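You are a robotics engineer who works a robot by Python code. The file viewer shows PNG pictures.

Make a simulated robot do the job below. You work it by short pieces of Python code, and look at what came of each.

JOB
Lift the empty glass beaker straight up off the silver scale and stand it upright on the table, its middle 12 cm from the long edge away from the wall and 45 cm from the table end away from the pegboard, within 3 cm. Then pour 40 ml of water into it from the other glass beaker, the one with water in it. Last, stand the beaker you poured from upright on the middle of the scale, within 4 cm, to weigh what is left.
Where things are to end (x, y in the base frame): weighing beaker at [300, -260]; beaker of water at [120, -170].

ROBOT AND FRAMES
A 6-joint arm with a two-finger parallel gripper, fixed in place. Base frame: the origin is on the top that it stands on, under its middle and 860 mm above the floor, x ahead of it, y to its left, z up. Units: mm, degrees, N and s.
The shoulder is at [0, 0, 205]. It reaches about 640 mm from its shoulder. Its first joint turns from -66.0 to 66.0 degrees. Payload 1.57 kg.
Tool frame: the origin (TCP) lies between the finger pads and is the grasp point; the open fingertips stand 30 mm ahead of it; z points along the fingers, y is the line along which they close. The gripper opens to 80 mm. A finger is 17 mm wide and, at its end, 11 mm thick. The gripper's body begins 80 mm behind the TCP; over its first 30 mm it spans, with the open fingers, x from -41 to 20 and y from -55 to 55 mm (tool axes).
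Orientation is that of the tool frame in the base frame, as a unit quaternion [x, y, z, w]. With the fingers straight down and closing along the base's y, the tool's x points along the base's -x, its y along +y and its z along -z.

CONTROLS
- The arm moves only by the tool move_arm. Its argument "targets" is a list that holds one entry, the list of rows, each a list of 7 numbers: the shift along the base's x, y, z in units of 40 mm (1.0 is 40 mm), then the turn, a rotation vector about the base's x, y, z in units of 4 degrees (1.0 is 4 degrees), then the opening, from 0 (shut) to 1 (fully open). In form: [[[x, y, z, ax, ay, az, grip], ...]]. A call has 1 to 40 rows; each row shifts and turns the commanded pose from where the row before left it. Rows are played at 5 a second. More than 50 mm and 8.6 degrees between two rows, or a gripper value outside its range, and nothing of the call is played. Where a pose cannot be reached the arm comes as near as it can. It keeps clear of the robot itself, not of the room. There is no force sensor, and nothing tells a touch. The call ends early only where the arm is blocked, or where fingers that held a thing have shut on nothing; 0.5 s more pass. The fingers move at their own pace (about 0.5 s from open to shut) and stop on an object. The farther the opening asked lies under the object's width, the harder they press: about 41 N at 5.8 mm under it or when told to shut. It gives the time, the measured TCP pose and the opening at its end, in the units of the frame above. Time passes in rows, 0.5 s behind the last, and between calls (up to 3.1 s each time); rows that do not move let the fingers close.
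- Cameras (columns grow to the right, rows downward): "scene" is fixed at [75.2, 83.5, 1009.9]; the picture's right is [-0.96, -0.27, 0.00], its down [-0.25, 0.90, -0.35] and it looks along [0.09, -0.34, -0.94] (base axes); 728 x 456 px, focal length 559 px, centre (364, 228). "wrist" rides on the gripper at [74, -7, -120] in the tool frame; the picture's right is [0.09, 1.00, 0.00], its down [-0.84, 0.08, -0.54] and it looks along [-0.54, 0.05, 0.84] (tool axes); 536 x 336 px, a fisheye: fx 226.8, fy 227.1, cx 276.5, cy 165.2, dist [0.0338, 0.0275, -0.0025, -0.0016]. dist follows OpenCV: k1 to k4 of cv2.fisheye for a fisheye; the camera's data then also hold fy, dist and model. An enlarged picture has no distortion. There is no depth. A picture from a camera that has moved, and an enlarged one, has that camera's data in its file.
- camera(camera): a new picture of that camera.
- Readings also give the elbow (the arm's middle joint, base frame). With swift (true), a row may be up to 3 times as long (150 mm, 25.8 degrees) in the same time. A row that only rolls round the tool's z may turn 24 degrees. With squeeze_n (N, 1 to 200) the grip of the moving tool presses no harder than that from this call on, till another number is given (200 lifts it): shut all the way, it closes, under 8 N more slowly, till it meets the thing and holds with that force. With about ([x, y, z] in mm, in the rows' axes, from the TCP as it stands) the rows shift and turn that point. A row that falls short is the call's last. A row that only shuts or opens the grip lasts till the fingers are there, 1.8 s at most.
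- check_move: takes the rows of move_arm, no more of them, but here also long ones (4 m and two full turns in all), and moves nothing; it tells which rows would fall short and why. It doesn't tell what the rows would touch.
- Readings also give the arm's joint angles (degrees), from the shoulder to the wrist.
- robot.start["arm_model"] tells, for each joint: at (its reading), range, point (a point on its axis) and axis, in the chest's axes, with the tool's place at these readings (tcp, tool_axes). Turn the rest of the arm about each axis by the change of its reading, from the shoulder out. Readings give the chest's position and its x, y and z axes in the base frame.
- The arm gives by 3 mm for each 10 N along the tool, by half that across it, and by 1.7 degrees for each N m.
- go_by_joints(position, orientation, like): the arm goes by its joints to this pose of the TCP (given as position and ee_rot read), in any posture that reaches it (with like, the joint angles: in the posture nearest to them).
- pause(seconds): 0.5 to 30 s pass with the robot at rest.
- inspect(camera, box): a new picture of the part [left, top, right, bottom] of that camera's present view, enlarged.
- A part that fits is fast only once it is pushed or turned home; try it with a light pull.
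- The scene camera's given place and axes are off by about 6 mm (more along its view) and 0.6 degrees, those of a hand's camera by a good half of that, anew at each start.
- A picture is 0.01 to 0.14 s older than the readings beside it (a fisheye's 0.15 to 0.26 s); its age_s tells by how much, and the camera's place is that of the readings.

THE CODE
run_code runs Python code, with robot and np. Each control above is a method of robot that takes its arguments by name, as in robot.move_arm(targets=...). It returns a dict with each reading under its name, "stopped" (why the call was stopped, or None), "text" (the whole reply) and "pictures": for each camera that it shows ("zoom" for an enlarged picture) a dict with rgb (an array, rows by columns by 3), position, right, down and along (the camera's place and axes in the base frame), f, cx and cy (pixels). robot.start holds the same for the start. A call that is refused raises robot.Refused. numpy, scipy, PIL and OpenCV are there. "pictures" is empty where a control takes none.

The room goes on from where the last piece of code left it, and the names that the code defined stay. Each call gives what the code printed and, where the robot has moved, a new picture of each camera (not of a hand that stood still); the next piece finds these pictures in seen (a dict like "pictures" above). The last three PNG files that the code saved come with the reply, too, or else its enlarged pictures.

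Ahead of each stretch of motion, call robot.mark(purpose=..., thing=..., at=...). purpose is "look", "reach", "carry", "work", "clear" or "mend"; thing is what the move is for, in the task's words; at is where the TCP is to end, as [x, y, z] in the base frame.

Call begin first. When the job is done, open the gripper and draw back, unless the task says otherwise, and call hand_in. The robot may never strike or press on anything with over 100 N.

Request:
begin()

```text
The code runs in /workdir/runs/start0.
t: 0.0
position: [187.4, 33.4, 268.1]
ee_rot: [0.0, 1.0, 0.0, 0.001]
opening: 80.1
joint angles: [-22.7, -6.3, 0.0, 88.5, 0.0, 97.8, 22.7]
elbow: [-1.3, -1.1, 432.9]
chest position: [-0.5, -0.5, 204.7]
chest axes: [[1.0, 0.0, 0.0], [0.0, 1.0, 0.0], [0.0, 0.0, 1.0]]
at 0 s; pictures: scene, wrist
```

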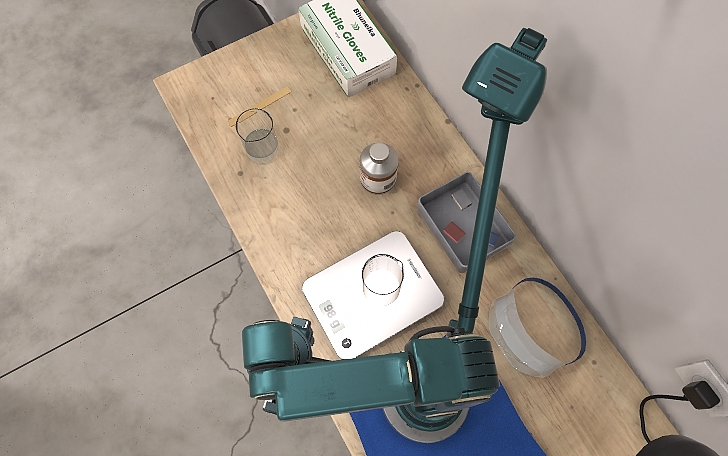

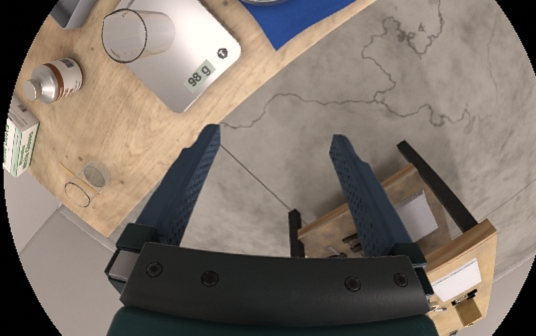

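```python
import pprint
s=robot.start
for k,v in s.items():
    if k!='pictures': print(k, v)
for c,p in s['pictures'].items():
    print(c,{k:v for k,v in p.items() if k!='rgb'})
from PIL import Image
a=robot.inspect(camera='scene',box=[200,70,320,190])
b=robot.inspect(camera='scene',box=[290,220,450,370])
print(a['text'])
print({k:v for k,v in a['pictures']['zoom'].items() if k!='rgb'}, a['pictures']['zoom']['rgb'].shape)
```

```text
stopped None
text t: 0.0
position: [187.4, 33.4, 268.1]
ee_rot: [0.0, 1.0, 0.0, 0.001]
opening: 80.1
joint angles: [-22.7, -6.3, 0.0, 88.5, 0.0, 97.8, 22.7]
elbow: [-1.3, -1.1, 432.9]
chest position: [-0.5, -0.5, 204.7]
chest axes: [[1.0, 0.0, 0.0], [0.0, 1.0, 0.0], [0.0, 0.0, 1.0]]
t 0.0
position [187.4, 33.4, 268.1]
ee_rot [0.0, 1.0, 0.0, 0.001]
opening 80.1
joint angles [-22.7, -6.3, 0.0, 88.5, 0.0, 97.8, 22.7]
elbow [-1.3, -1.1, 432.9]
chest position [-0.5, -0.5, 204.7]
chest axes [[1.0, 0.0, 0.0], [0.0, 1.0, 0.0], [0.0, 0.0, 1.0]]
arm_model {'at': [-22.73, -6.28, 0.0, 88.47, 0.0, 97.81, 22.73], 'range': [[-64.0, 64.0], [-84.0, 118.0], [0.0, 0.0], [2.0, 147.0], [-164.0, 164.0], [-115.0, 115.0], [-172.0, 172.0]], 'point': [[0.0, 0.0, -105.0], [0.0, 0.0, 0.0], [-6.9, -2.9, 67.6], [-1.4, -0.6, 228.0], [52.2, 21.9, 259.7], [187.8, 34.9, 277.5], [187.9, 34.9, 218.5]], 'axis': [[0.0, 0.0, -1.0], [-0.3864, 0.9223, 0.0], [0.0, 0.0, 0.0], [-0.3864, 0.9223, 0.0], [0.9138, 0.3828, 0.136], [-0.3864, 0.9223, 0.0], [0.0001, 0.0001, -1.0]], 'slides': [False, False, False, False, False, False, False], 'tcp': [187.9, 34.9, 63.5], 'tool_axes': [[-1.0, -0.0001, -0.0001], [-0.0001, 1.0, 0.0001], [0.0001, 0.0001, -1.0]]}
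scene {'position': array([  75.2,   83.5, 1009.9]), 'right': array([-0.9625, -0.2712,  0.    ]), 'down': array([-0.2541,  0.9017, -0.3497]), 'along': array([ 0.0949, -0.3366, -0.9368]), 'f': 559.1, 'cx': 364.0, 'cy': 228.0, 'age_s': 0.089}
wrist {'position': array([115.6,  27.7, 388.4]), 'right': array([-9.130e-02,  9.958e-01,  6.000e-04]), 'down': array([0.8367, 0.0764, 0.5422]), 'along': array([ 0.5399,  0.0499, -0.8402]), 'f': 226.8, 'cx': 276.5, 'cy': 165.2, 'fy': 227.1, 'dist': array([ 0.0338,  0.0275, -0.0025, -0.0016]), 'model': 'fisheye', 'age_s': 0.207}
3.80 times; it has an f, cx and cy of its own
{'position': array([  75.2,   83.5, 1009.9]), 'right': array([-0.9625, -0.2712,  0.    ]), 'down': array([-0.2541,  0.9017, -0.3497]), 'along': array([ 0.0949, -0.3366, -0.9368]), 'f': 2124.7, 'cx': 759.2, 'cy': 600.4, 'age_s': 0.089} (456, 728, 3)
at 0 s; pictures: 002_zoom.png, 003_zoom.png
```

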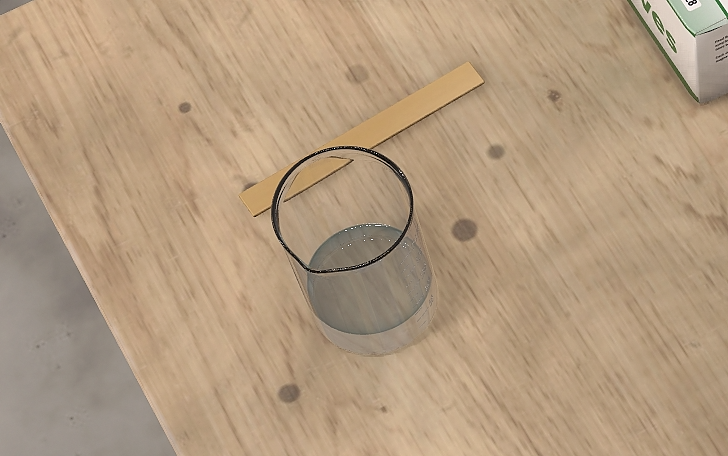

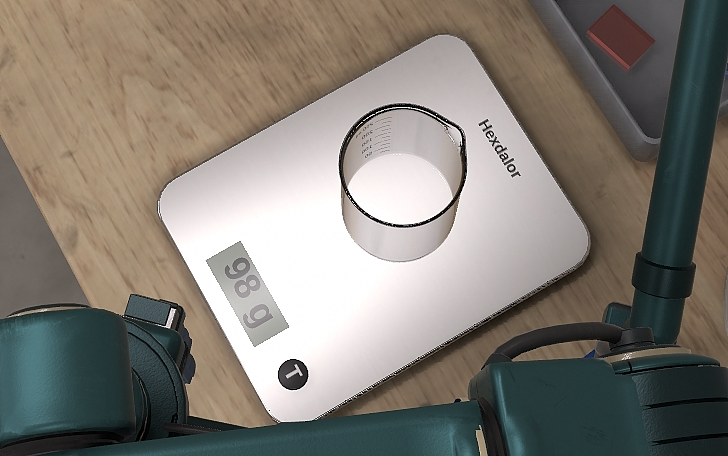

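```python
def zoom(cam,box,name=None):
    r=robot.inspect(camera=cam,box=box); p=r['pictures']['zoom']
    if name: Image.fromarray(p['rgb']).save(name)
    print(r['text'],{k:v for k,v in p.items() if k!='rgb'},p['rgb'].shape)
    return p
zE=zoom('scene',[345,240,421,316],'zE.png')
zW=zoom('scene',[218,98,294,174],'zW.png')
wE=zoom('wrist',[90,0,190,75],'wE.png')
```

```text
6.00 times; it has an f, cx and cy of its own {'position': array([  75.2,   83.5, 1009.9]), 'right': array([-0.9625, -0.2712,  0.    ]), 'down': array([-0.2541,  0.9017, -0.3497]), 'along': array([ 0.0949, -0.3366, -0.9368]), 'f': 3354.8, 'cx': 250.0, 'cy': -72.0, 'age_s': 0.089} (456, 728, 3)
6.00 times; it has an f, cx and cy of its own {'position': array([  75.2,   83.5, 1009.9]), 'right': array([-0.9625, -0.2712,  0.    ]), 'down': array([-0.2541,  0.9017, -0.3497]), 'along': array([ 0.0949, -0.3366, -0.9368]), 'f': 3354.8, 'cx': 1012.0, 'cy': 780.0, 'age_s': 0.089} (456, 728, 3)
2.82 times; it has an f, cx and cy of its own {'position': array([115.6,  27.7, 388.4]), 'right': array([-9.130e-02,  9.958e-01,  6.000e-04]), 'down': array([0.8367, 0.0764, 0.5422]), 'along': array([ 0.5399,  0.0499, -0.8402]), 'f': 639.6, 'cx': 803.6, 'cy': 763.0, 'age_s': 0.207} (536, 536, 3)
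at 0 s; pictures: zE.png, zW.png, wE.png
```

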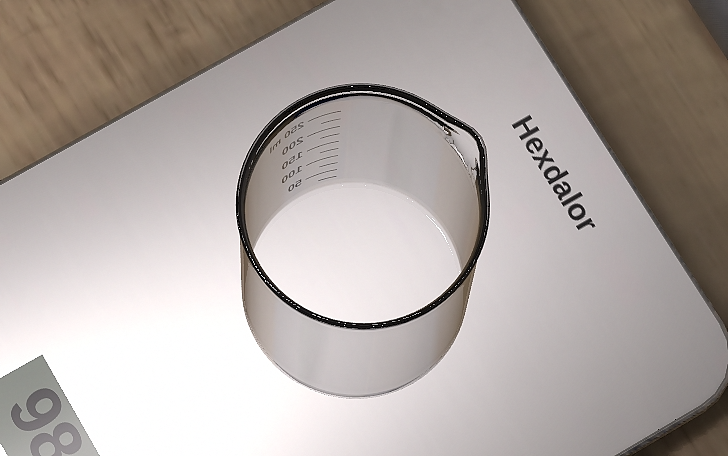

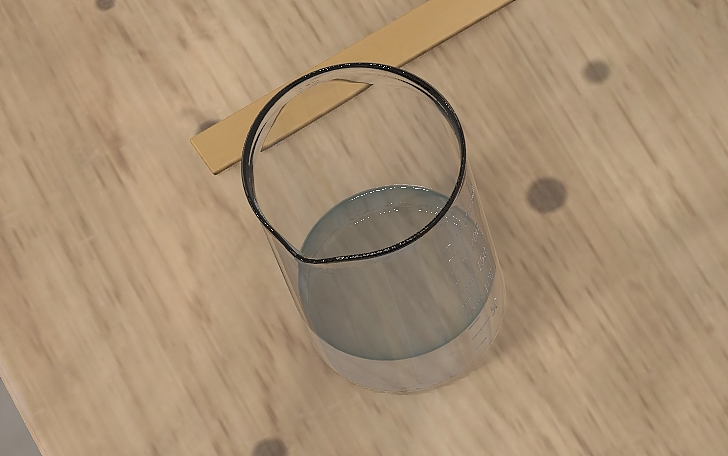

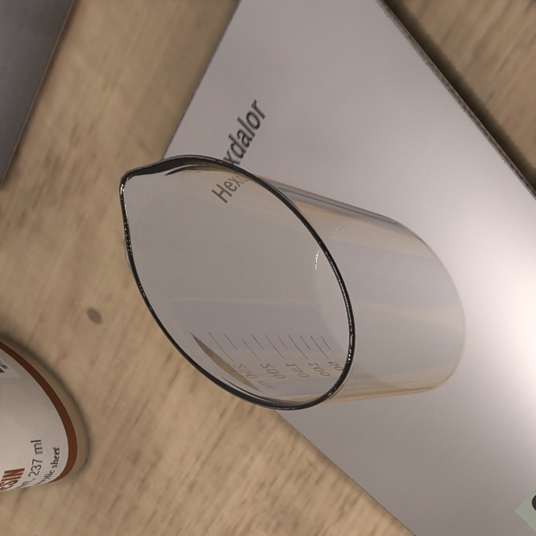

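```python
wW=zoom('wrist',[50,150,125,215],'wW.png')
wS=zoom('wrist',[100,0,260,125],'wS.png')
zT=zoom('scene',[130,0,530,250],'zT.png')
```

```text
3.59 times; it has an f, cx and cy of its own {'position': array([115.6,  27.7, 388.4]), 'right': array([-9.130e-02,  9.958e-01,  6.000e-04]), 'down': array([0.8367, 0.0764, 0.5422]), 'along': array([ 0.5399,  0.0499, -0.8402]), 'f': 814.1, 'cx': 1162.6, 'cy': 178.3, 'age_s': 0.207} (536, 536, 3)
2.19 times; it has an f, cx and cy of its own {'position': array([115.6,  27.7, 388.4]), 'right': array([-9.130e-02,  9.958e-01,  6.000e-04]), 'down': array([0.8367, 0.0764, 0.5422]), 'along': array([ 0.5399,  0.0499, -0.8402]), 'f': 495.9, 'cx': 572.3, 'cy': 579.9, 'age_s': 0.207} (536, 536, 3)
1.82 times; it has an f, cx and cy of its own {'position': array([  75.2,   83.5, 1009.9]), 'right': array([-0.9625, -0.2712,  0.    ]), 'down': array([-0.2541,  0.9017, -0.3497]), 'along': array([ 0.0949, -0.3366, -0.9368]), 'f': 1017.6, 'cx': 425.9, 'cy': 415.0, 'age_s': 0.089} (456, 728, 3)
at 0 s; pictures: wW.png, wS.png, zT.png
```

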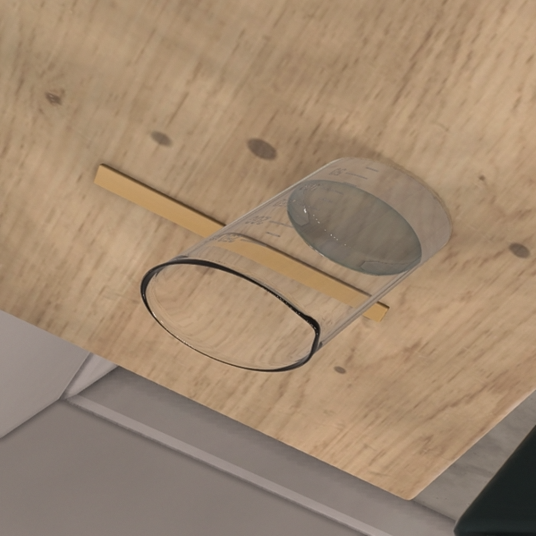

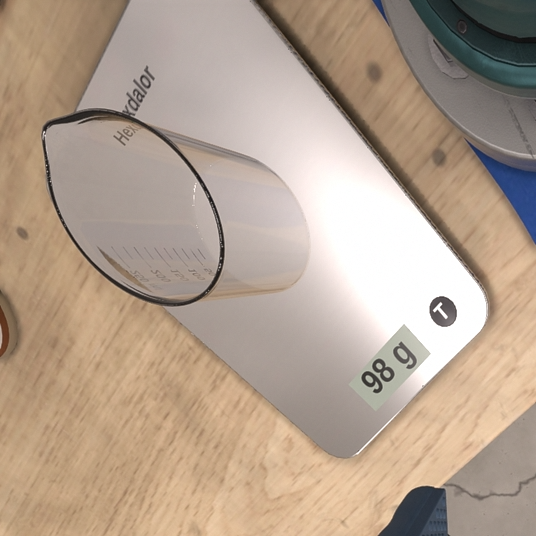

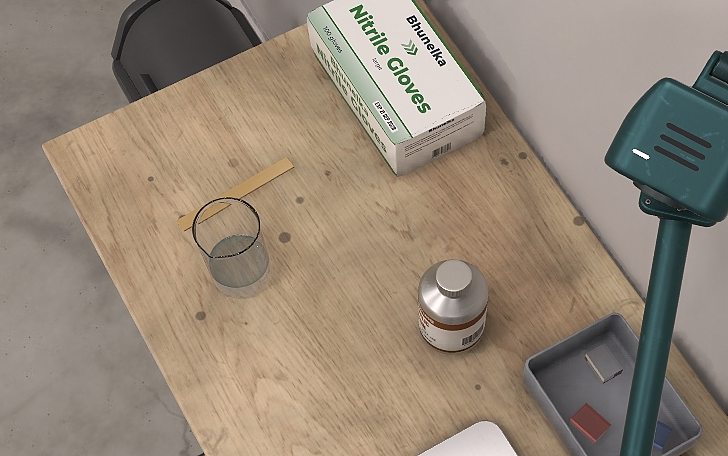

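```python
from scipy.optimize import least_squares
from scipy.spatial.transform import Rotation as Rot
import cv2
def ray(p,u,v):
    if p.get('model')=='fisheye':
        K=np.array([[p['f'],0,p['cx']],[0,p['fy'],p['cy']],[0,0,1]])
        xy=cv2.fisheye.undistortPoints(np.array([[[u,v]]],float),K,np.array(p['dist'],float))[0,0]
    else: xy=[(u-p['cx'])/p['f'],(v-p['cy'])/p['f']]
    d=p['right']*xy[0]+p['down']*xy[1]+p['along']; return np.array(p['position'],float),d/np.linalg.norm(d)
def onz(p,u,v,z):
    o,d=ray(p,u,v); return o+d*(z-o[2])/d[2]
def proj(p,X):
    X=np.atleast_2d(X)-p['position']; c=np.stack([X@p['right'],X@p['down'],X@p['along']],1)
    if p.get('model')=='fisheye':
        r=np.hypot(c[:,0],c[:,1]); th=np.arctan2(r,c[:,2]); k=p['dist']
        td=th*(1+k[0]*th**2+k[1]*th**4+k[2]*th**6+k[3]*th**8)
        return np.stack([p['cx']+p['f']*td*c[:,0]/r,p['cy']+p['fy']*td*c[:,1]/r],1)
    return np.stack([p['cx']+p['f']*c[:,0]/c[:,2],p['cy']+p['f']*c[:,1]/c[:,2]],1)
def tri(*obs):
    A=np.zeros((3,3));b=np.zeros(3);rs=[]
    for p,u,v in obs:
        o,d=ray(p,u,v);M=np.eye(3)-np.outer(d,d);A+=M;b+=M@o;rs.append((o,M))
    X=np.linalg.solve(A,b); return X.round(1),[round(float(np.linalg.norm(M@(X-o))),1) for o,M in rs]
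S0=s['pictures']['scene'];W0=s['pictures']['wrist']
za=a['pictures']['zoom'];zb=b['pictures']['zoom']
print('knot1',tri((za,464,230),(wW,262,149)))
print('knot2',tri((za,496,152),(wW,160,138)))
print('knot3',tri((za,289,393),(wW,519,250)))
print('knot4',tri((za,185,108),(wW,340,370)))
print('corner',tri((zT,42,146),(wW,409,500)))
print('T',tri((zb,292,374),(wS,443,311)))
print('spoutE',tri((zE,477,133),(wE,123,178)))
print('spoutW',tri((zW,303,260),(wW,318,324)))
for n,(u,v) in dict(corner=(153,79),edge=(352,456),back=(299,13),bottle=(378,178)).items(): print(n,onz(S0,u,v,0))
for u,v in [(150,198),(449,25),(600,255),(287,435)]: print(onz(zb,u,v,25))
```

```text
knot1 (array([ 386.9, -439.1,    7.2]), [0.8, 0.8])
knot2 (array([ 385.1, -490.2,    7.2]), [1.3, 1.3])
knot3 (array([ 443.5, -320.9,    9.7]), [0.5, 0.5])
knot4 (array([ 557.8, -470. ,    9.2]), [1.8, 1.8])
corner (array([ 695.4, -479. ,    9.4]), [3.2, 3.2])
T (array([150.2, -57.5,   6.9]), [2.5, 2.5])
spoutE (array([  88.7, -198.8,  108. ]), [0.0, 0.0])
spoutW (array([ 423.2, -350.5,   97.7]), [1.3, 1.3])
corner [ 704.71686299 -484.60011001    0.        ]
edge [ 86.36801961 118.05424381   0.        ]
back [ 458.49468163 -736.95327751    0.        ]
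bottle [ 1.79502480e+02 -3.89404238e+02  1.13686838e-13]
[ 257.29497347 -132.42009759   25.        ]
[ 113.41643208 -287.24711594   25.        ]
[  -8.39032946 -171.4363803    25.        ]
[139.61799241 -21.94267668  25.        ]
at 0 s; pictures: none, as the robot has not moved
```

```python
import io,contextlib
def zq(cam,box): return robot.inspect(camera=cam,box=[int(x) for x in box])['pictures']['zoom']
tilesS=[zq('scene',[x,y,x+182,y+114]) for x in (130,280,430) for y in (0,90,180,270,342)]
tilesW=[zq('wrist',[x,y,x+110,y+110]) for x in (0,70,140,210,280) for y in (0,70,130)]
def ortho(tiles,z,x0=-100,x1=750,y0=-750,y1=200,res=1.0):
    xs=np.arange(x0,x1,res);ys=np.arange(y1,y0,-res);X,Y=np.meshgrid(xs,ys)
    P=np.stack([X.ravel(),Y.ravel(),np.full(X.size,z)],1)
    out=np.zeros(X.shape+(3,),np.uint8);best=np.full(X.shape,0.)
    for t in tiles:
        uv=proj(t,P).reshape(X.shape+(2,)).astype(np.float32);h,w=t['rgb'].shape[:2]
        front=((P-t['position'])@t['along']).reshape(X.shape)>0
        m=np.minimum(np.minimum(uv[...,0],w-uv[...,0]),np.minimum(uv[...,1],h-uv[...,1]))*front
        im=cv2.remap(t['rgb'],uv[...,0]-.5,uv[...,1]-.5,cv2.INTER_LINEAR)
        k=m>best;out[k]=im[k];best[k]=m[k]
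    return out
oS=ortho(tilesS,0);oW=ortho(tilesW,0)
Image.fromarray(oS).save('oS.png');Image.fromarray(oW).save('oW.png')
```

```text
at 0 s; pictures: oS.png, oW.png
```

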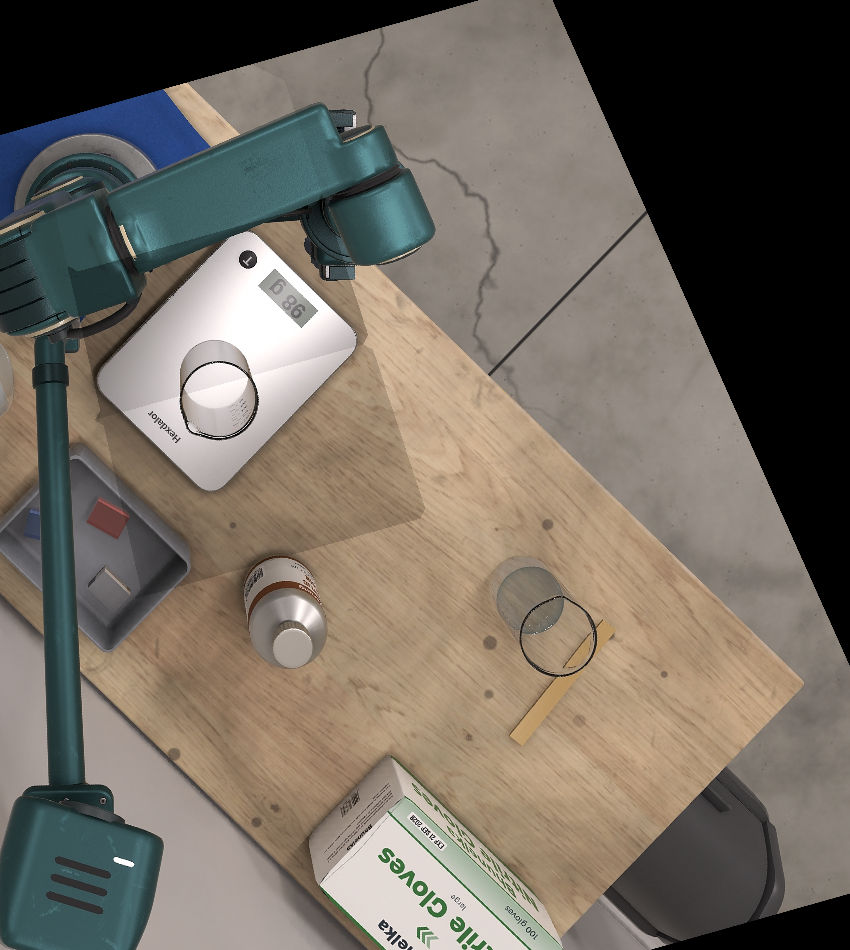

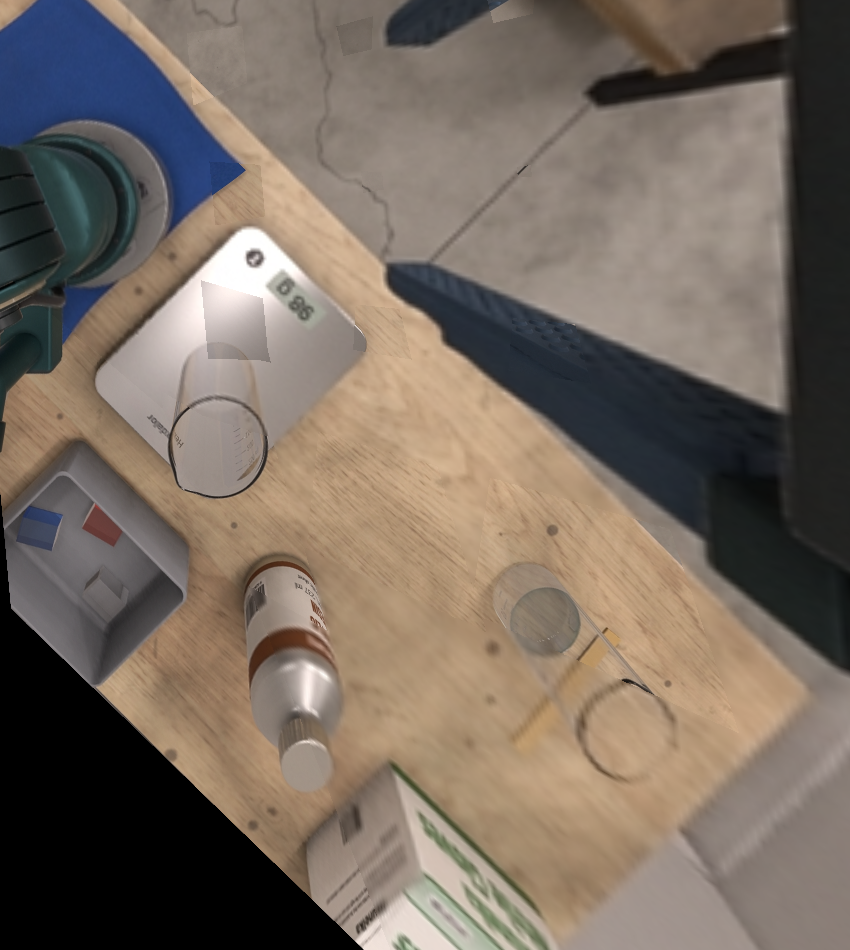

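```python
def o2w(u,v,z=0): return np.array([-100+u,200-v,z],float)
gS=cv2.cvtColor(oS,cv2.COLOR_RGB2GRAY).astype(np.float32);gW=cv2.cvtColor(oW,cv2.COLOR_RGB2GRAY).astype(np.float32)
hp=lambda g:cv2.GaussianBlur(g,(0,0),1.2)-cv2.GaussianBlur(g,(0,0),8)
hS,hW=hp(gS),hp(gW)
pairs=[]
for (u,v,h) in [(490,643,14),(488,694,12),(547,524,16),(664,674,14),(233,525,14),(174,754,9),(265,815,18),(469,737,12),(380,440,30),(440,460,30),(380,560,30),(400,650,30),(300,500,25),(200,680,25),(360,400,25),(450,520,25)]:
    T=hS[v-h:v+h+1,u-h:u+h+1];R_=hW[v-h-14:v+h+15,u-h-14:u+h+15]
    m=cv2.matchTemplate(R_,T,cv2.TM_CCOEFF_NORMED);m2=cv2.resize(m,None,fx=10,fy=10,interpolation=cv2.INTER_CUBIC)
    j,i=np.unravel_index(m2.argmax(),m2.shape);du,dv=(i+.5)/10-.5-14,(j+.5)/10-.5-14
    print(u,v,round(du,1),round(dv,1),round(float(m.max()),2))
    if m.max()>.6: pairs.append((o2w(u,v),o2w(u+du,v+dv)))
fz=zoom('wrist',[180,100,370,200],'fz.png')
bz=zoom('scene',[370,380,490,456],'bz.png')
gz=zoom('scene',[225,300,345,425],'gz.png')
```

```text
490 643 2.8 5.4 0.95
488 694 1.9 5.6 0.93
547 524 4.6 5.6 0.99
664 674 3.8 9.2 0.92
233 525 1.3 0.2 0.99
174 754 -3.6 1.6 0.8
265 815 -3.4 2.8 0.82
469 737 0.7 6.2 0.86
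380 440 4.4 1.6 0.7
440 460 5.4 2.9 0.84
380 560 1.8 2.6 0.73
400 650 1.6 3.6 0.82
300 500 2.4 0.8 0.93
200 680 -2.2 0.6 0.98
360 400 4.4 0.2 0.86
450 520 3.6 3.6 0.86
2.61 times; it has an f, cx and cy of its own {'position': array([115.6,  27.7, 388.4]), 'right': array([-9.130e-02,  9.958e-01,  6.000e-04]), 'down': array([0.8367, 0.0764, 0.5422]), 'along': array([ 0.5399,  0.0499, -0.8402]), 'f': 590.9, 'cx': 272.6, 'cy': 311.7, 'age_s': 0.207} (536, 536, 3)
6.00 times; it has an f, cx and cy of its own {'position': array([  75.2,   83.5, 1009.9]), 'right': array([-0.9625, -0.2712,  0.    ]), 'down': array([-0.2541,  0.9017, -0.3497]), 'along': array([ 0.0949, -0.3366, -0.9368]), 'f': 3354.8, 'cx': -32.0, 'cy': -912.0, 'age_s': 0.089} (456, 728, 3)
3.65 times; it has an f, cx and cy of its own {'position': array([  75.2,   83.5, 1009.9]), 'right': array([-0.9625, -0.2712,  0.    ]), 'down': array([-0.2541,  0.9017, -0.3497]), 'along': array([ 0.0949, -0.3366, -0.9368]), 'f': 2039.7, 'cx': 652.2, 'cy': -262.7, 'age_s': 0.089} (456, 728, 3)
at 0 s; pictures: fz.png, bz.png, gz.png
```

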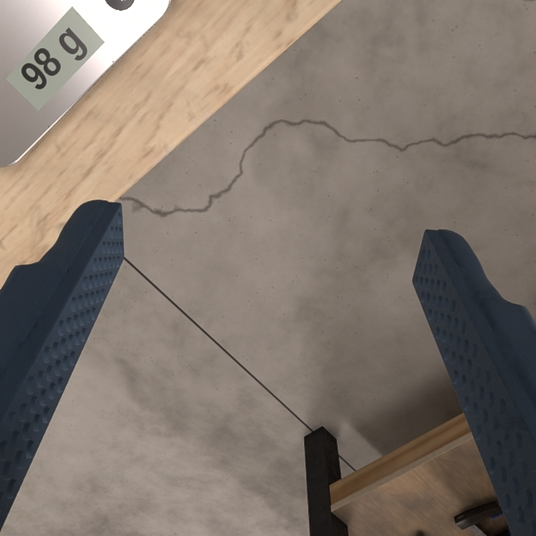

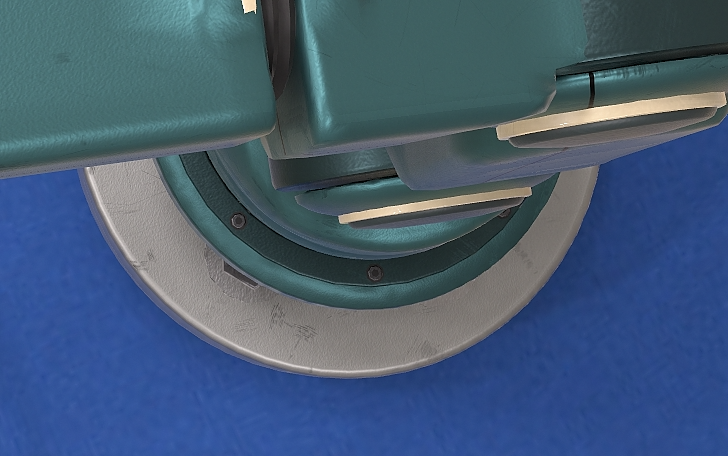

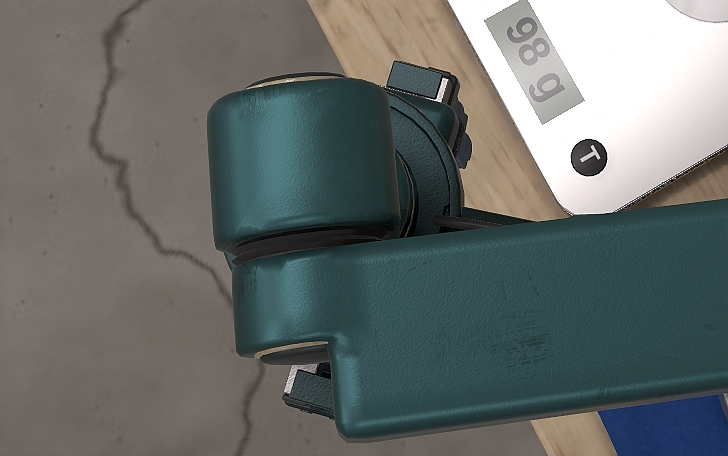

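```python
def axes(p): return np.stack([p['right'],p['down'],p['along']],1)
def adj(p,d):
    q=dict(p);A=axes(p);q['position']=np.array(p['position'],float)+A@np.array(d[:3]);A2=A@Rot.from_rotvec(np.radians(d[3:6])).as_matrix()
    q['right'],q['down'],q['along']=A2.T;return q
R0=Rot.from_quat(s['ee_rot']).as_matrix();p0=np.array(s['position'])
print('cam in tool',R0.T@(W0['position']-p0),R0.T@axes(W0))
for u,v in [(121,203),(124,258),(426,230),(413,280)]:
    print(R0.T@(onz(fz,u,v,p0[2]-30)-p0))
disc=[(79,175),(92,227),(130,287),(190,338),(260,368),(340,379),(420,367),(490,334),(550,280),(587,220),(600,168)]
for z in (0,8):
    P=np.array([onz(bz,u,v,z) for u,v in disc]);r=least_squares(lambda x:np.hypot(P[:,0]-x[0],P[:,1]-x[1])-x[2],[0,0,70]);print(r.x,r.fun.round(1))
obs=[(proj(S0,A)[0],proj(W0,B)[0]) for A,B in pairs]
def res(x):
    S=adj(S0,x[:6]);W=adj(W0,x[6:12]);out=[]
    for ua,ub in obs:
        P=onz(S,*ua,x[12]);out+=list((proj(W,P)[0]-ub)/0.25)
    B=adj(bz,x[:6]);P=np.array([onz(B,u,v,5) for u,v in disc]);out+=list((np.hypot(P[:,0],P[:,1])-x[13])/1.5)
    F=adj(fz,x[6:12])
    for (u,v),t in zip([(121,203),(124,258),(426,230),(413,280)],[(-x[14],-40,x[15]),(x[14],-40,x[15]),(-x[14],40,x[15]),(x[14],40,x[15])]):
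        out+=list((proj(F,p0+R0@np.array(t))[0]-[u,v])/5)
    out+=list(x[:6]/[4,4,7,.4,.4,.4])+list(x[6:12]/[2.2,2.2,3.5,.25,.25,.25])+[x[12]/1,(x[14]-8)/1.5,(x[15]-30)/1]
    return out
r=least_squares(res,np.r_[np.zeros(13),75,8,30]);print(r.x.round(2),np.round(r.fun,1))
dS,dW=r.x[:6],r.x[6:12]
def rimpts(p,thr,roi):
    g=p['rgb'].astype(float).mean(2);m=g<thr;k=np.zeros_like(m);k[roi[1]:roi[3],roi[0]:roi[2]]=1;v,u=np.nonzero(m&k);return np.stack([u+.5,v+.5],1)
print('T',tri((adj(zb,dS),292,374),(adj(wS,dW),443,311)))
print('spoutE',tri((adj(zE,dS),477,133),(adj(wE,dW),123,178)))
print('spoutW',tri((adj(zW,dS),303,260),(adj(wW,dW),318,324)))
```

```text
cam in tool [  71.55925664   -5.7        -120.44335926] [[ 9.12986174e-02 -8.37782726e-01 -5.38218522e-01]
 [ 9.95800000e-01  7.64000000e-02  4.99000000e-02]
 [-7.82598617e-04 -5.40525517e-01  8.41278119e-01]]
[  6.40502528 -40.81460316  29.98724994]
[-10.38742392 -40.75115949  30.02083487]
[ 6.07158845 43.2249987  29.98791681]
[-9.9906077  43.1362633  30.02004124]
[ -7.7200549  -10.73919785  79.07351605] [-1.7  0.6  1.3  0.9 -0.1 -0.7 -0.8 -0.4  0.2  0.8 -0.1]
[-7.06319737 -9.99267485 78.44712915] [-1.7  0.6  1.3  0.9 -0.1 -0.7 -0.8 -0.4  0.2  0.8 -0.1]
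[-2.340e+00  4.000e-02  1.870e+00 -1.800e-01 -1.200e-01  9.700e-01
 -6.100e-01 -2.140e+00  5.360e+00 -1.100e-01  8.000e-02 -2.000e-02
 -1.000e-02  7.598e+01 -4.780e+00  2.949e+01] [-0.4 -0.5 -0.6 -0.5  0.7  0.7  0.5  0.5  0.7 -0.8  0.4  0.2 -0.5  0.1
 -0.1 -0.2  0.5 -0.   0.2 -0.9  0.1  1.  -0.7 -0.7  0.1 -0.3 -0.2  0.6
 -0.3  0.6  0.3  0.6 -0.3  0.8  0.8  0.1 -0.8 -1.3 -1.2 -0.6  0.3  1.2
  1.1 -0.2  2.  -0.4 -2.5 -1.2  1.7 -0.1 -2.1 -0.6  0.   0.3 -0.4 -0.3
  2.4 -0.3 -1.   1.5 -0.4  0.3 -0.1 -0.  -8.5 -0.5]
T (array([152.9, -51.8,  23.3]), [0.6, 0.6])
spoutE (array([  92.1, -192.4,  110.4]), [0.7, 0.7])
spoutW (array([ 428. , -354. ,   89.4]), [1.1, 1.1])
at 0 s; pictures: none, as the robot has not moved
```

```python
def res(x):
    S=adj(S0,x[:6]);W=adj(W0,x[6:12]);out=[]
    for ua,ub in obs:
        P=onz(S,*ua,x[12]);out+=list((proj(W,P)[0]-ub)/0.25)
    B=adj(bz,x[:6]);P=np.array([onz(B,u,v,5) for u,v in disc]);out+=list((np.hypot(P[:,0],P[:,1])-x[13])/1.5)
    F=adj(fz,x[6:12])
    for (u,v),t in zip([(121,203),(124,258),(426,230),(413,280)],[(x[14],-40,x[15]),(-x[14],-40,x[15]),(x[14],40,x[15]),(-x[14],40,x[15])]):
        out+=list((proj(F,p0+R0@np.array(t))[0]-[u,v])/3)
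    out+=list(x[:6]/[4,4,7,.4,.4,.4])+list(x[6:12]/[2.2,2.2,3.5,.25,.25,.25])+[x[12]/1,(x[14]-8)/1.5,(x[15]-30)/1]
    return out
r=least_squares(res,np.r_[np.zeros(13),75,8,30]);print(r.x.round(2),np.round(r.fun,1))
dS,dW=r.x[:6],r.x[6:12]
print('cam in tool',R0.T@(adj(W0,dW)['position']-p0))
print('T',tri((adj(zb,dS),292,374),(adj(wS,dW),443,311)))
print('spoutE',tri((adj(zE,dS),477,133),(adj(wE,dW),123,178)))
print('spoutW',tri((adj(zW,dS),303,260),(adj(wW,dW),318,324)))
def onzs(p,uv,z):
    d=((uv[:,0]-p['cx'])/p['f'])[:,None]*p['right']+((uv[:,1]-p['cy'])/p['f'])[:,None]*p['down']+p['along']
    return p['position']+d*((z-p['position'][2])/d[:,2])[:,None]
def fitrim(views,x0):
    def f(x):
        return np.concatenate([(np.hypot(*(onzs(p,uv,x[2])[:,:2]-x[:2]).T)-x[3])*np.sqrt(1000/len(uv)) for p,uv in views])
    r=least_squares(f,x0,loss='cauchy',f_scale=0.7);return r.x
rE=[(zE,rimpts(zE,50,(225,75,500,340))),(wE,rimpts(wE,55,(110,145,365,420)))]
rW=[(zW,rimpts(zW,50,(230,55,475,275))),(wW,rimpts(wW,60,(130,245,330,380)))]
for nm,rr,x0 in (('E',rE,[120,-168,110,34]),('W',rW,[428,-392,92,34])):
    vs=[(adj(rr[0][0],dS),rr[0][1]),(adj(rr[1][0],dW),rr[1][1])]
    x=fitrim(vs,x0);print(nm,x.round(1))
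    for p,uv in vs:
        P=onzs(p,uv,x[2]);q=least_squares(lambda c:np.hypot(*(P[:,:2]-c[:2]).T)-c[2],[x[0],x[1],34],loss='cauchy',f_scale=.7).x
        d=P[:,:2]-q[:2];ang=np.degrees(np.arctan2(d[:,1],d[:,0]));rad=np.hypot(*d.T)
        print('  ',q.round(1),[(a_,round(float(np.percentile(rad[(abs(ang-a_)<2.5)],95)),1)) for a_ in range(-175,180,5) if (abs(ang-a_)<2.5).sum()>3][::1])
```

```text
[-2.170e+00  8.000e-02  2.700e+00 -1.700e-01 -1.100e-01  1.000e+00
 -9.600e-01 -2.470e+00  5.510e+00 -1.200e-01  7.000e-02 -0.000e+00
 -2.000e-02  7.575e+01  7.880e+00  2.944e+01] [-0.4 -0.5 -0.6 -0.6  0.7  0.7  0.4  0.4  0.7 -0.7  0.4  0.2 -0.6  0.
 -0.1 -0.2  0.6  0.   0.2 -0.8  0.1  1.  -0.7 -0.7  0.2 -0.3 -0.2  0.6
 -0.3  0.6  0.3  0.6 -0.3  0.8  0.7  0.1 -0.8 -1.3 -1.2 -0.6  0.3  1.3
  1.2 -0.1  0.  -0.2 -0.3 -0.6 -0.4 -0.5  0.  -0.5  0.   0.4 -0.4 -0.3
  2.5 -0.4 -1.1  1.6 -0.5  0.3 -0.  -0.  -0.1 -0.6]
cam in tool [  70.5797943    -6.57132672 -114.47283361]
T (array([152.8, -52. ,  23.4]), [0.6, 0.6])
spoutE (array([  91.9, -192.6,  110.3]), [0.7, 0.7])
spoutW (array([ 427.5, -354.2,   89.3]), [1.1, 1.1])
E [ 118.2 -163.3  113.4   33.9]
   [ 118.  -163.4   33.8] [(-175, 34.7), (-170, 34.6), (-165, 34.8), (-160, 34.7), (-155, 35.0), (-150, 35.4), (-145, 36.3), (-140, 37.3), (-135, 37.6), (-130, 38.1), (-125, 36.7), (-120, 35.7), (-115, 35.0), (-110, 34.7), (-105, 34.7), (-100, 34.7), (-95, 34.7), (-90, 34.8), (-85, 34.8), (-80, 34.9), (-75, 34.8), (-70, 34.9), (-65, 34.9), (-60, 34.8), (-55, 34.8), (-50, 34.8), (-45, 34.8), (-40, 34.8), (-35, 34.8), (-30, 35.3), (-25, 35.2), (-20, 35.2), (-15, 35.2), (-10, 35.1), (-5, 35.1), (0, 35.1), (5, 35.0), (10, 35.0), (15, 34.9), (20, 35.0), (25, 34.8), (30, 34.8), (35, 34.8), (40, 34.8), (45, 34.6), (50, 34.7), (55, 34.6), (60,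 34.6), (65, 34.6), (70, 34.6), (75, 34.5), (80, 34.5), (85, 34.4), (90, 34.4), (95, 34.4), (100, 34.4), (105, 34.4), (110, 34.4), (115, 34.5), (120, 34.5), (125, 34.5), (130, 34.5), (135, 34.5), (140, 34.4), (145, 34.4), (150, 34.4), (155, 34.5), (160, 34.5), (165, 34.5), (170, 34.5), (175, 34.6)]
   [ 118.5 -163.2   34.1] [(-175, 33.9), (-170, 34.1), (-165, 34.2), (-160, 34.3), (-155, 34.6), (-150, 35.3), (-145, 36.4), (-140, 37.5), (-135, 38.0), (-130, 37.8), (-125, 37.0), (-120, 36.0), (-115, 35.2), (-110, 34.9), (-105, 34.8), (-100, 34.8), (-95, 34.8), (-90, 34.9), (-85, 34.8), (-80, 34.8), (-75, 34.8), (-70, 34.8), (-65, 34.8), (-60, 34.7), (-55, 34.8), (-50, 34.7), (-45, 34.6), (-40, 34.6), (-35, 34.5), (-30, 34.5), (-25, 34.4), (-20, 34.3), (-15, 34.2), (-10, 34.1), (-5, 34.0), (0, 34.5), (5, 34.5), (10, 34.5), (15, 34.5), (20, 34.4), (25, 34.5), (30, 34.5), (35, 34.5), (40, 34.5), (45, 34.6), (50, 34.6), (55, 34.7), (60, 34.8), (65, 34.8), (70, 34.9), (75, 34.9), (80, 35.0), (85, 34.9), (90, 34.9), (95, 35.0), (100, 34.9), (105, 35.0), (110, 34.9), (115, 34.9), (120, 34.8), (125, 34.8), (130, 34.7), (135, 34.5), (140, 34.6), (145, 34.5), (150, 34.5), (155, 34.5), (160, 39.3), (165, 38.6), (170, 34.5), (175, 34.5)]
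W [ 422.5 -388.5   93.8   34.4]
   [ 422.7 -388.4   34.3] [(-175, 34.8), (-170, 34.8), (-165, 34.9), (-160, 34.9), (-155, 34.9), (-150, 34.9), (-145, 35.0), (-140, 35.0), (-135, 35.0), (-130, 34.9), (-125, 34.7), (-120, 34.7), (-115, 34.8), (-110, 34.9), (-105, 35.0), (-100, 35.2), (-95, 35.3), (-90, 35.3), (-85, 35.4), (-80, 35.4), (-75, 35.4), (-70, 35.6), (-65, 35.5), (-60, 35.5), (-55, 35.7), (-50, 35.6), (-45, 35.6), (-40, 35.5), (-35, 35.4), (-30, 35.4), (-25, 35.3), (-20, 35.2), (-15, 35.2), (-10, 35.1), (-5, 34.9), (0, 34.8), (5, 34.7), (10, 34.6), (15, 34.5), (20, 34.9), (25, 34.9), (30, 34.8), (35, 34.8), (40, 34.7), (45, 34.6), (50, 34.6), (55, 34.6), (60, 34.6), (65, 34.8), (70, 35.4), (75, 36.4), (80, 37.3), (85, 37.7), (90, 37.2), (95, 36.4), (100, 35.6), (105, 35.0), (110, 34.9), (115, 34.9), (120, 35.0), (125, 35.0), (130, 35.0), (135, 35.0), (140, 35.1), (145, 35.1), (150, 35.0), (155, 35.1), (160, 35.0), (165, 35.0), (170, 34.9), (175, 34.9)]
   [ 422.4 -388.7   34.4] [(-175, 35.5), (-170, 35.0), (-165, 34.8), (-160, 34.7), (-155, 34.6), (-150, 34.7), (-145, 34.6), (-140, 34.7), (-135, 34.5), (-130, 34.8), (-125, 34.8), (-120, 35.0), (-115, 35.1), (-110, 35.2), (-105, 35.4), (-100, 35.4), (-95, 35.5), (-90, 35.6), (-85, 35.5), (-80, 35.8), (-15, 35.4), (-10, 35.3), (-5, 35.1), (0, 34.6), (5, 34.8), (10, 34.6), (15, 34.7), (20, 34.5), (25, 34.3), (30, 34.3), (35, 34.3), (40, 34.4), (45, 34.4), (50, 34.4), (55, 34.6), (60, 34.7), (65, 35.4), (70, 36.4), (75, 36.7), (80, 38.0), (85, 38.9), (90, 39.4), (95, 39.0), (100, 37.3), (105, 35.2), (110, 34.7), (115, 34.4), (120, 34.3), (125, 34.3), (130, 34.2), (135, 34.3), (140, 34.6), (145, 34.9), (150, 35.3), (155, 35.7), (160, 36.0), (165, 36.3), (170, 36.4), (175, 36.2)]
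at 0 s; pictures: none, as the robot has not moved
```

```python
zW2=zq('scene',[228,112,292,176]); wW2=zq('wrist',[72,152,118,198])
def up(p,name,box,k=2,gain=None):
    im=Image.fromarray(p['rgb']).crop(box); 
    if gain:
        A=np.array(im).astype(float);lo,hi=np.percentile(A,[1,99.5]);im=Image.fromarray(np.clip((A-lo)/(hi-lo)*255,0,255).astype(np.uint8))
    im.resize((im.width*k,im.height*k),Image.BICUBIC).save(name)
up(zW,'a.png',(280,160,530,410),4,True); up(wW2,'b.png',(0,0,536,536),2,True); up(zE,'c.png',(230,75,380,225),6,True)
uvS=np.array([(299,275),(310,235),(340,203),(380,187),(410,185),(450,198),(480,228),(495,268),(487,300),(460,335),(420,355),(380,361),(340,350),(312,322)],float)
uvW=np.array([(288,208),(300,186),(330,180),(370,193),(405,220),(422,252),(410,271),(380,275),(340,264),(305,238)],float)
print(fitrim([(adj(zW,dS),uvS),(adj(wW,dW),uvW)],[422,-388,30,32]))
print({k:v for k,v in wW2.items() if k!='rgb'})
```

```text
[ 422.2846561  -388.53971114   23.49221076   32.82130631]
{'position': array([115.6,  27.7, 388.4]), 'right': array([-9.130e-02,  9.958e-01,  6.000e-04]), 'down': array([0.8367, 0.0764, 0.5422]), 'along': array([ 0.5399,  0.0499, -0.8402]), 'f': 1440.6, 'cx': 1711.4, 'cy': 185.6, 'age_s': 0.207}
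at 0 s; pictures: a.png, b.png, c.png
```

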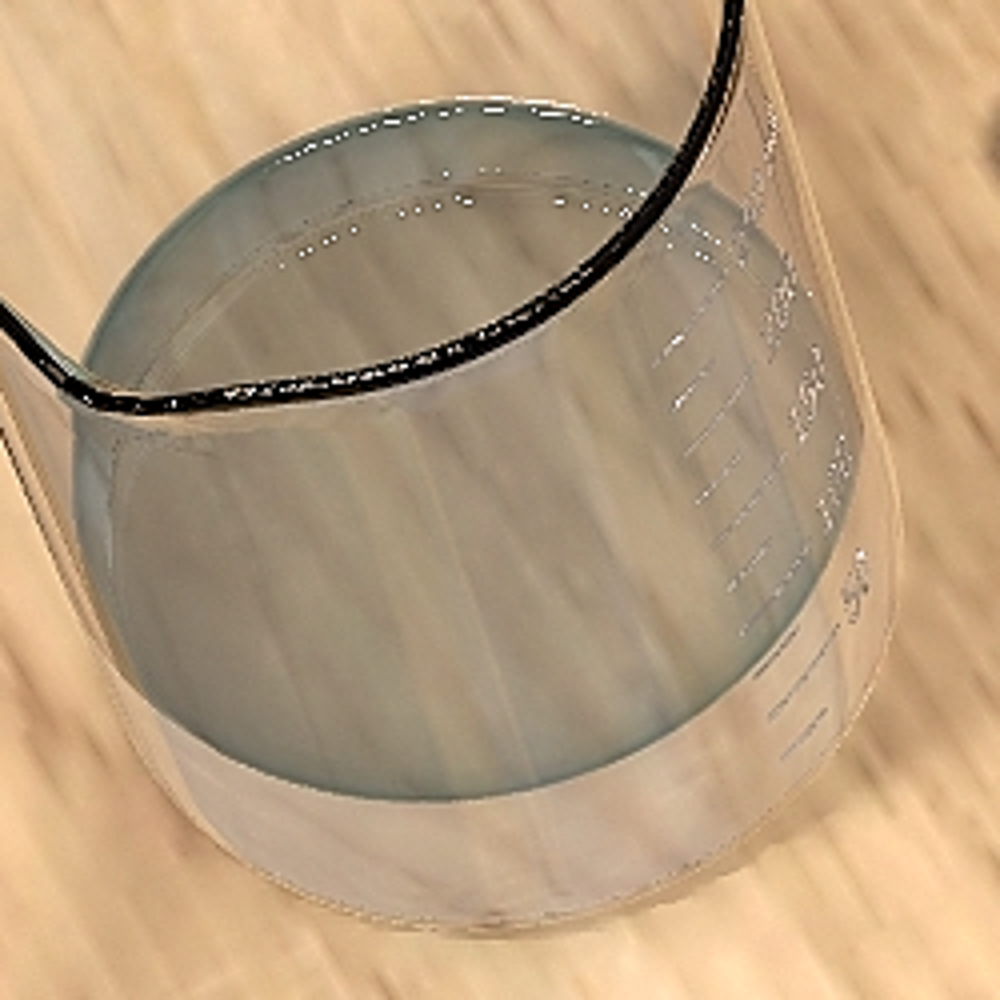

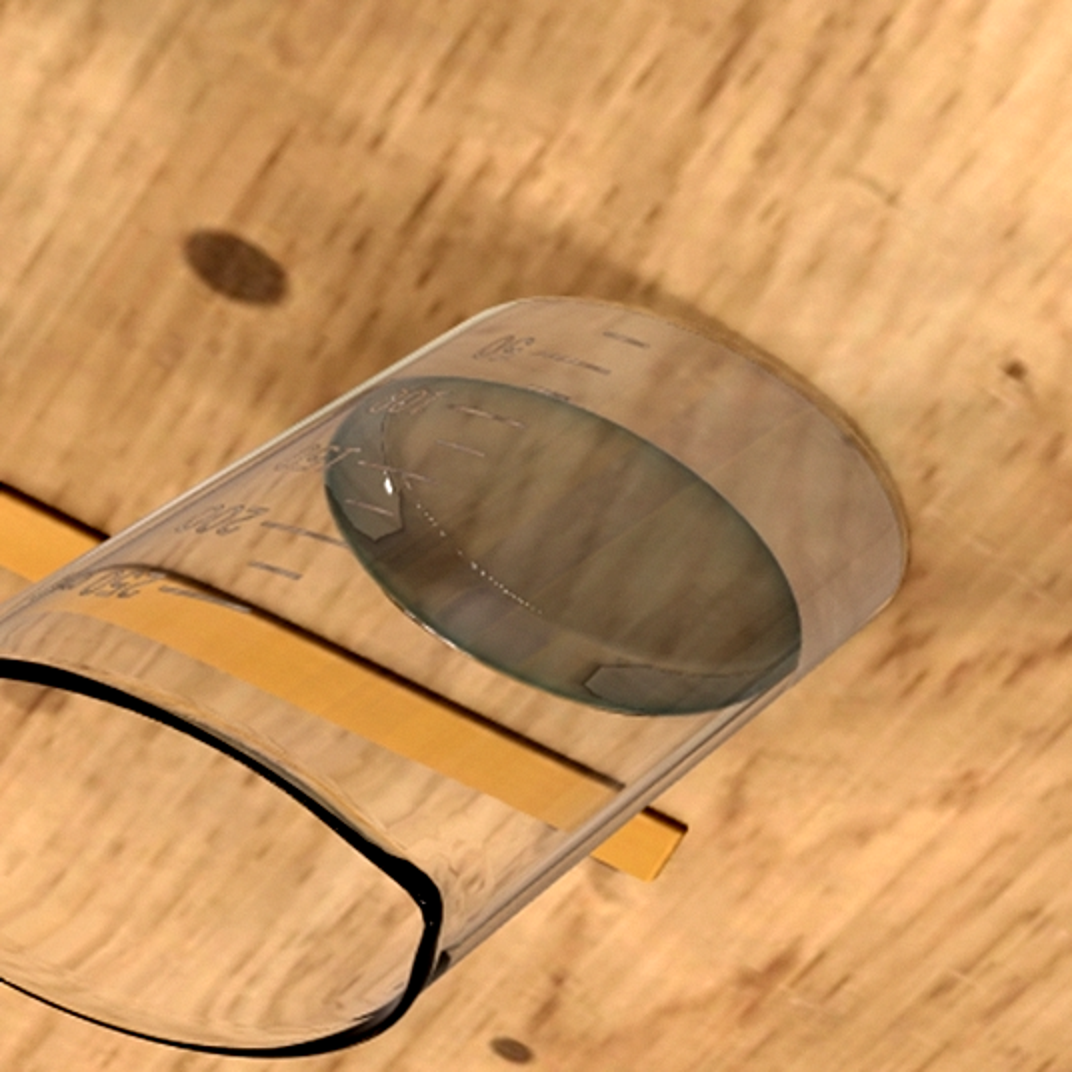

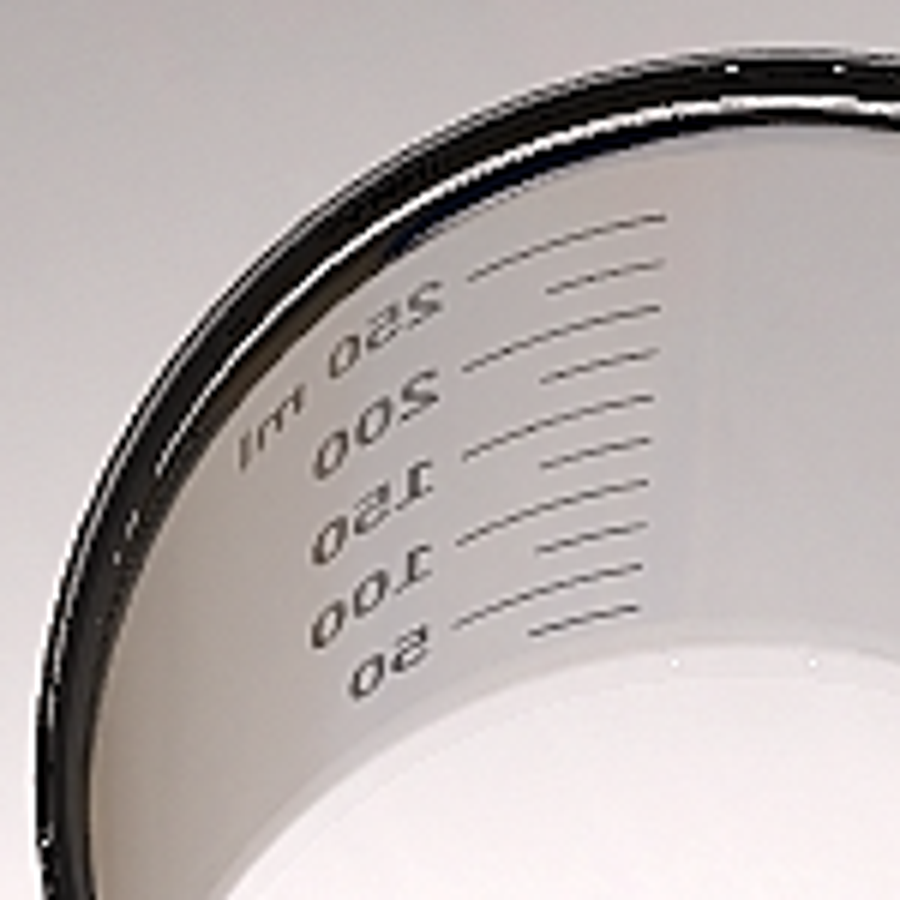

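```python
def oncyl(p,u,v,c,r,far=False):
    o,d=ray(p,u,v);e=o[:2]-c;A=d[:2]@d[:2];B=e@d[:2];C=e@e-r*r;t=(-B+(1 if far else -1)*np.sqrt(B*B-A*C))/A;return o+t*d
cW=np.array([422.4,-388.5]);cE=np.array([118.2,-163.3])
for n,(u,v) in {25:(628,339),50:(590,367),75:(552,395),100:(505,419),125:(465,450),150:(405,475),175:(372,508),200:(320,535),225:(278,571),250:(228,603)}.items():
    print(n,oncyl(adj(wW2,dW),u/2,v/2,cW,34.3).round(1))
print('water',oncyl(adj(wW2,dW),550/2,397/2,cW,32.8).round(1))
for n,(u,v) in {25:(805,735),50:(795,686),75:(778,652),100:(766,606),125:(748,572),150:(735,520),175:(718,481),200:(705,432),225:(692,388),250:(676,342)}.items():
    print(n,oncyl(adj(zW,dS),280+u/4,160+v/4,cW,34.3).round(1))
print('water',oncyl(adj(zW,dS),280+770/4,160+645/4,cW,32.8).round(1))
for n,(u,v) in {25:(600,613),50:(600,573),100:(600,492),150:(600,407),200:(600,319),250:(600,229)}.items():
    print('E',n,oncyl(adj(zE,dS),230+u/6,75+v/6,cE,34.3,True).round(1))
def Vret(th,r=32.8,H=92,rl=32.8):
    x=np.linspace(-r,r,2001);h=np.clip(H-(rl-x)*np.tan(np.radians(th)),0,None);return np.trapezoid(2*np.sqrt(np.maximum(r*r-x*x,0))*h,x)/1000
for th in range(62,84,2): print(th,round(Vret(th),1),round(Vret(th,H=89,rl=36),1))
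am=s['arm_model'];ch=np.array([0,0,205.])
JI=[0,1,3,4,5,6];at=np.array(am['at'])[JI];PT=np.array(am['point'])[JI]+ch;AX=np.array(am['axis'])[JI];AX/=np.linalg.norm(AX,axis=1)[:,None];RG=np.array(am['range'])[JI]
TCP0=np.array(am['tcp'])+ch;RT0=np.array(am['tool_axes']).T
def rodr(a,t):
    K=np.array([[0,-a[2],a[1]],[a[2],0,-a[0]],[-a[1],a[0],0]]);return np.eye(3)+np.sin(t)*K+(1-np.cos(t))*K@K
def fk(q,full=False):
    R=np.eye(3);t=np.zeros(3);pts=[];axs=[];Ts=[]
    for i in range(6):
        pts.append(R@PT[i]+t);axs.append(R@AX[i]);Ri=rodr(AX[i],np.radians(q[i]-at[i]));t=R@(PT[i]-Ri@PT[i])+t;R=R@Ri;Ts.append((R,t))
    if full:return R@TCP0+t,R@RT0,np.array(pts),np.array(axs),Ts
    return R@TCP0+t,R@RT0
def ik(p,R,q0,it=60,lim=True):
    q=np.array(q0,float)
    for _ in range(it):
        P,Q,pts,axs,_T=fk(q,True);e=np.r_[p-P,200*Rot.from_matrix(R@Q.T).as_rotvec()]
        if np.linalg.norm(e)<.05:break
        J=np.vstack([np.cross(axs,P-pts).T,200*axs.T]);dq=np.degrees(np.linalg.solve(J.T@J+9*np.eye(6),J.T@e));dq*=min(1,15/abs(dq).max());q+=dq
        if lim:q=np.clip(q,RG[:,0],RG[:,1])
    return q,np.linalg.norm(e)
def Rg(yaw,pitch,camup=False):
    y,p=np.radians([yaw,pitch]);z=np.array([np.cos(y)*np.cos(p),np.sin(y)*np.cos(p),-np.sin(p)]);Y=np.array([-np.sin(y),np.cos(y),0])*(-1 if camup else 1)
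    return np.stack([np.cross(Y,z),Y,z],1)
def allik(p,R):
    sol=[]
    az=-np.degrees(np.arctan2(p[1],p[0]))
    for j4 in(-130,-50,50,130):
      for j5 in(-50,50):
        for j6 in(-100,100):
            q,e=ik(p,R,[np.clip(az,-60,60),50,70,j4,j5,j6],40)
            if e<.1 and not any(abs(q-x).max()<1 for x in sol):sol.append(q)
    return sol
for pitch in (20,30,40):
  for yaw in (-43,-30,-20,-12):
    for cu in (0,1):
        print(pitch,yaw,cu,[x.round().astype(int).tolist() for x in allik(np.r_[cW,55],Rg(yaw,pitch,cu))])
```

```text
25 [ 390.3 -376.4    9.5]
50 [ 390.5 -376.    17.1]
75 [ 390.6 -375.7   24.5]
100 [ 390.3 -376.5   31.5]
125 [ 390.5 -375.9   39.1]
150 [ 389.8 -377.7   46.5]
175 [ 390.3 -376.3   53.7]
200 [ 390.  -377.2   60.6]
225 [ 390.4 -376.2   68.3]
250 [ 390.3 -376.3   75.4]
water [ 391.7 -377.1   23.6]
25 [ 390.5 -376.    10.7]
50 [ 390.2 -376.6   18.4]
75 [ 390.4 -376.1   25.2]
100 [ 390.3 -376.4   32.6]
125 [ 390.5 -375.8   39.3]
150 [ 390.4 -376.2   47.5]
175 [ 390.5 -375.8   54.5]
200 [ 390.4 -376.1   62.1]
225 [ 390.4 -376.2   69. ]
250 [ 390.4 -376.2   76.4]
water [ 391.7 -377.1   24. ]
E 25 [ 133.9 -193.8   26. ]
E 50 [ 134.  -193.7   33.3]
E 100 [ 134.2 -193.6   47.9]
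E 150 [ 134.4 -193.5   62.7]
E 200 [ 134.6 -193.4   77.7]
E 250 [ 134.8 -193.3   92.5]
62 111.2 88.1
64 99.7 77.6
66 88.7 67.6
68 78.1 58.1
70 67.9 49.1
72 58.1 40.6
74 48.9 32.7
76 40.2 25.5
78 32.1 18.8
80 24.5 12.9
82 17.7 7.9
20 -43 0 [[36, 72, 62, 15, -25, -11]]
20 -43 1 [[36, 72, 62, 15, -25, 169]]
20 -30 0 [[44, 73, 67, -25, -32, 17], [52, 74, 49, 118, 24, -128]]
20 -30 1 [[44, 73, 67, -25, -32, -163], [52, 74, 49, 118, 24, 52]]
20 -20 0 [[54, 79, 35, 91, 32, -105], [50, 76, 62, -51, -37, 33]]
20 -20 1 [[50, 76, 62, -51, -37, -147], [54, 79, 35, 91, 32, 75]]
20 -12 0 [[55, 83, 49, -73, -42, 49], [55, 90, 10, 72, 43, -84]]
20 -12 1 [[55, 83, 49, -73, -42, -131], [55, 91, 10, 72, 43, 96]]
30 -43 0 []
30 -43 1 []
30 -30 0 [[44, 70, 65, -42, -18, 33], [46, 72, 42, 63, 15, -70]]
30 -30 1 [[44, 70, 65, -42, -18, -147], [46, 72, 42, 63, 15, 110]]
30 -20 0 [[51, 74, 59, -74, -28, 55], [50, 78, 29, 59, 30, -71]]
30 -20 1 [[51, 74, 59, -74, -28, -125], [50, 78, 29, 59, 30, 109]]
30 -12 0 [[56, 82, 40, -98, -38, 74]]
30 -12 1 [[56, 82, 40, -98, -38, -105]]
40 -43 0 [[37, 71, 51, -26, 10, 30]]
40 -43 1 [[48, 71, 49, -160, -11, -23], [37, 71, 51, -26, 10, -150]]
40 -30 0 [[50, 71, 54, -112, -16, 100], [42, 76, 30, 22, 26, -28]]
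40 -30 1 [[50, 71, 54, -112, -16, -80], [42, 76, 30, 22, 26, 152]]
40 -20 0 [[54, 80, 34, -127, -33, 108]]
40 -20 1 [[54, 80, 34, -127, -33, -72]]
40 -12 0 []
40 -12 1 []
at 0 s; pictures: none, as the robot has not moved
```

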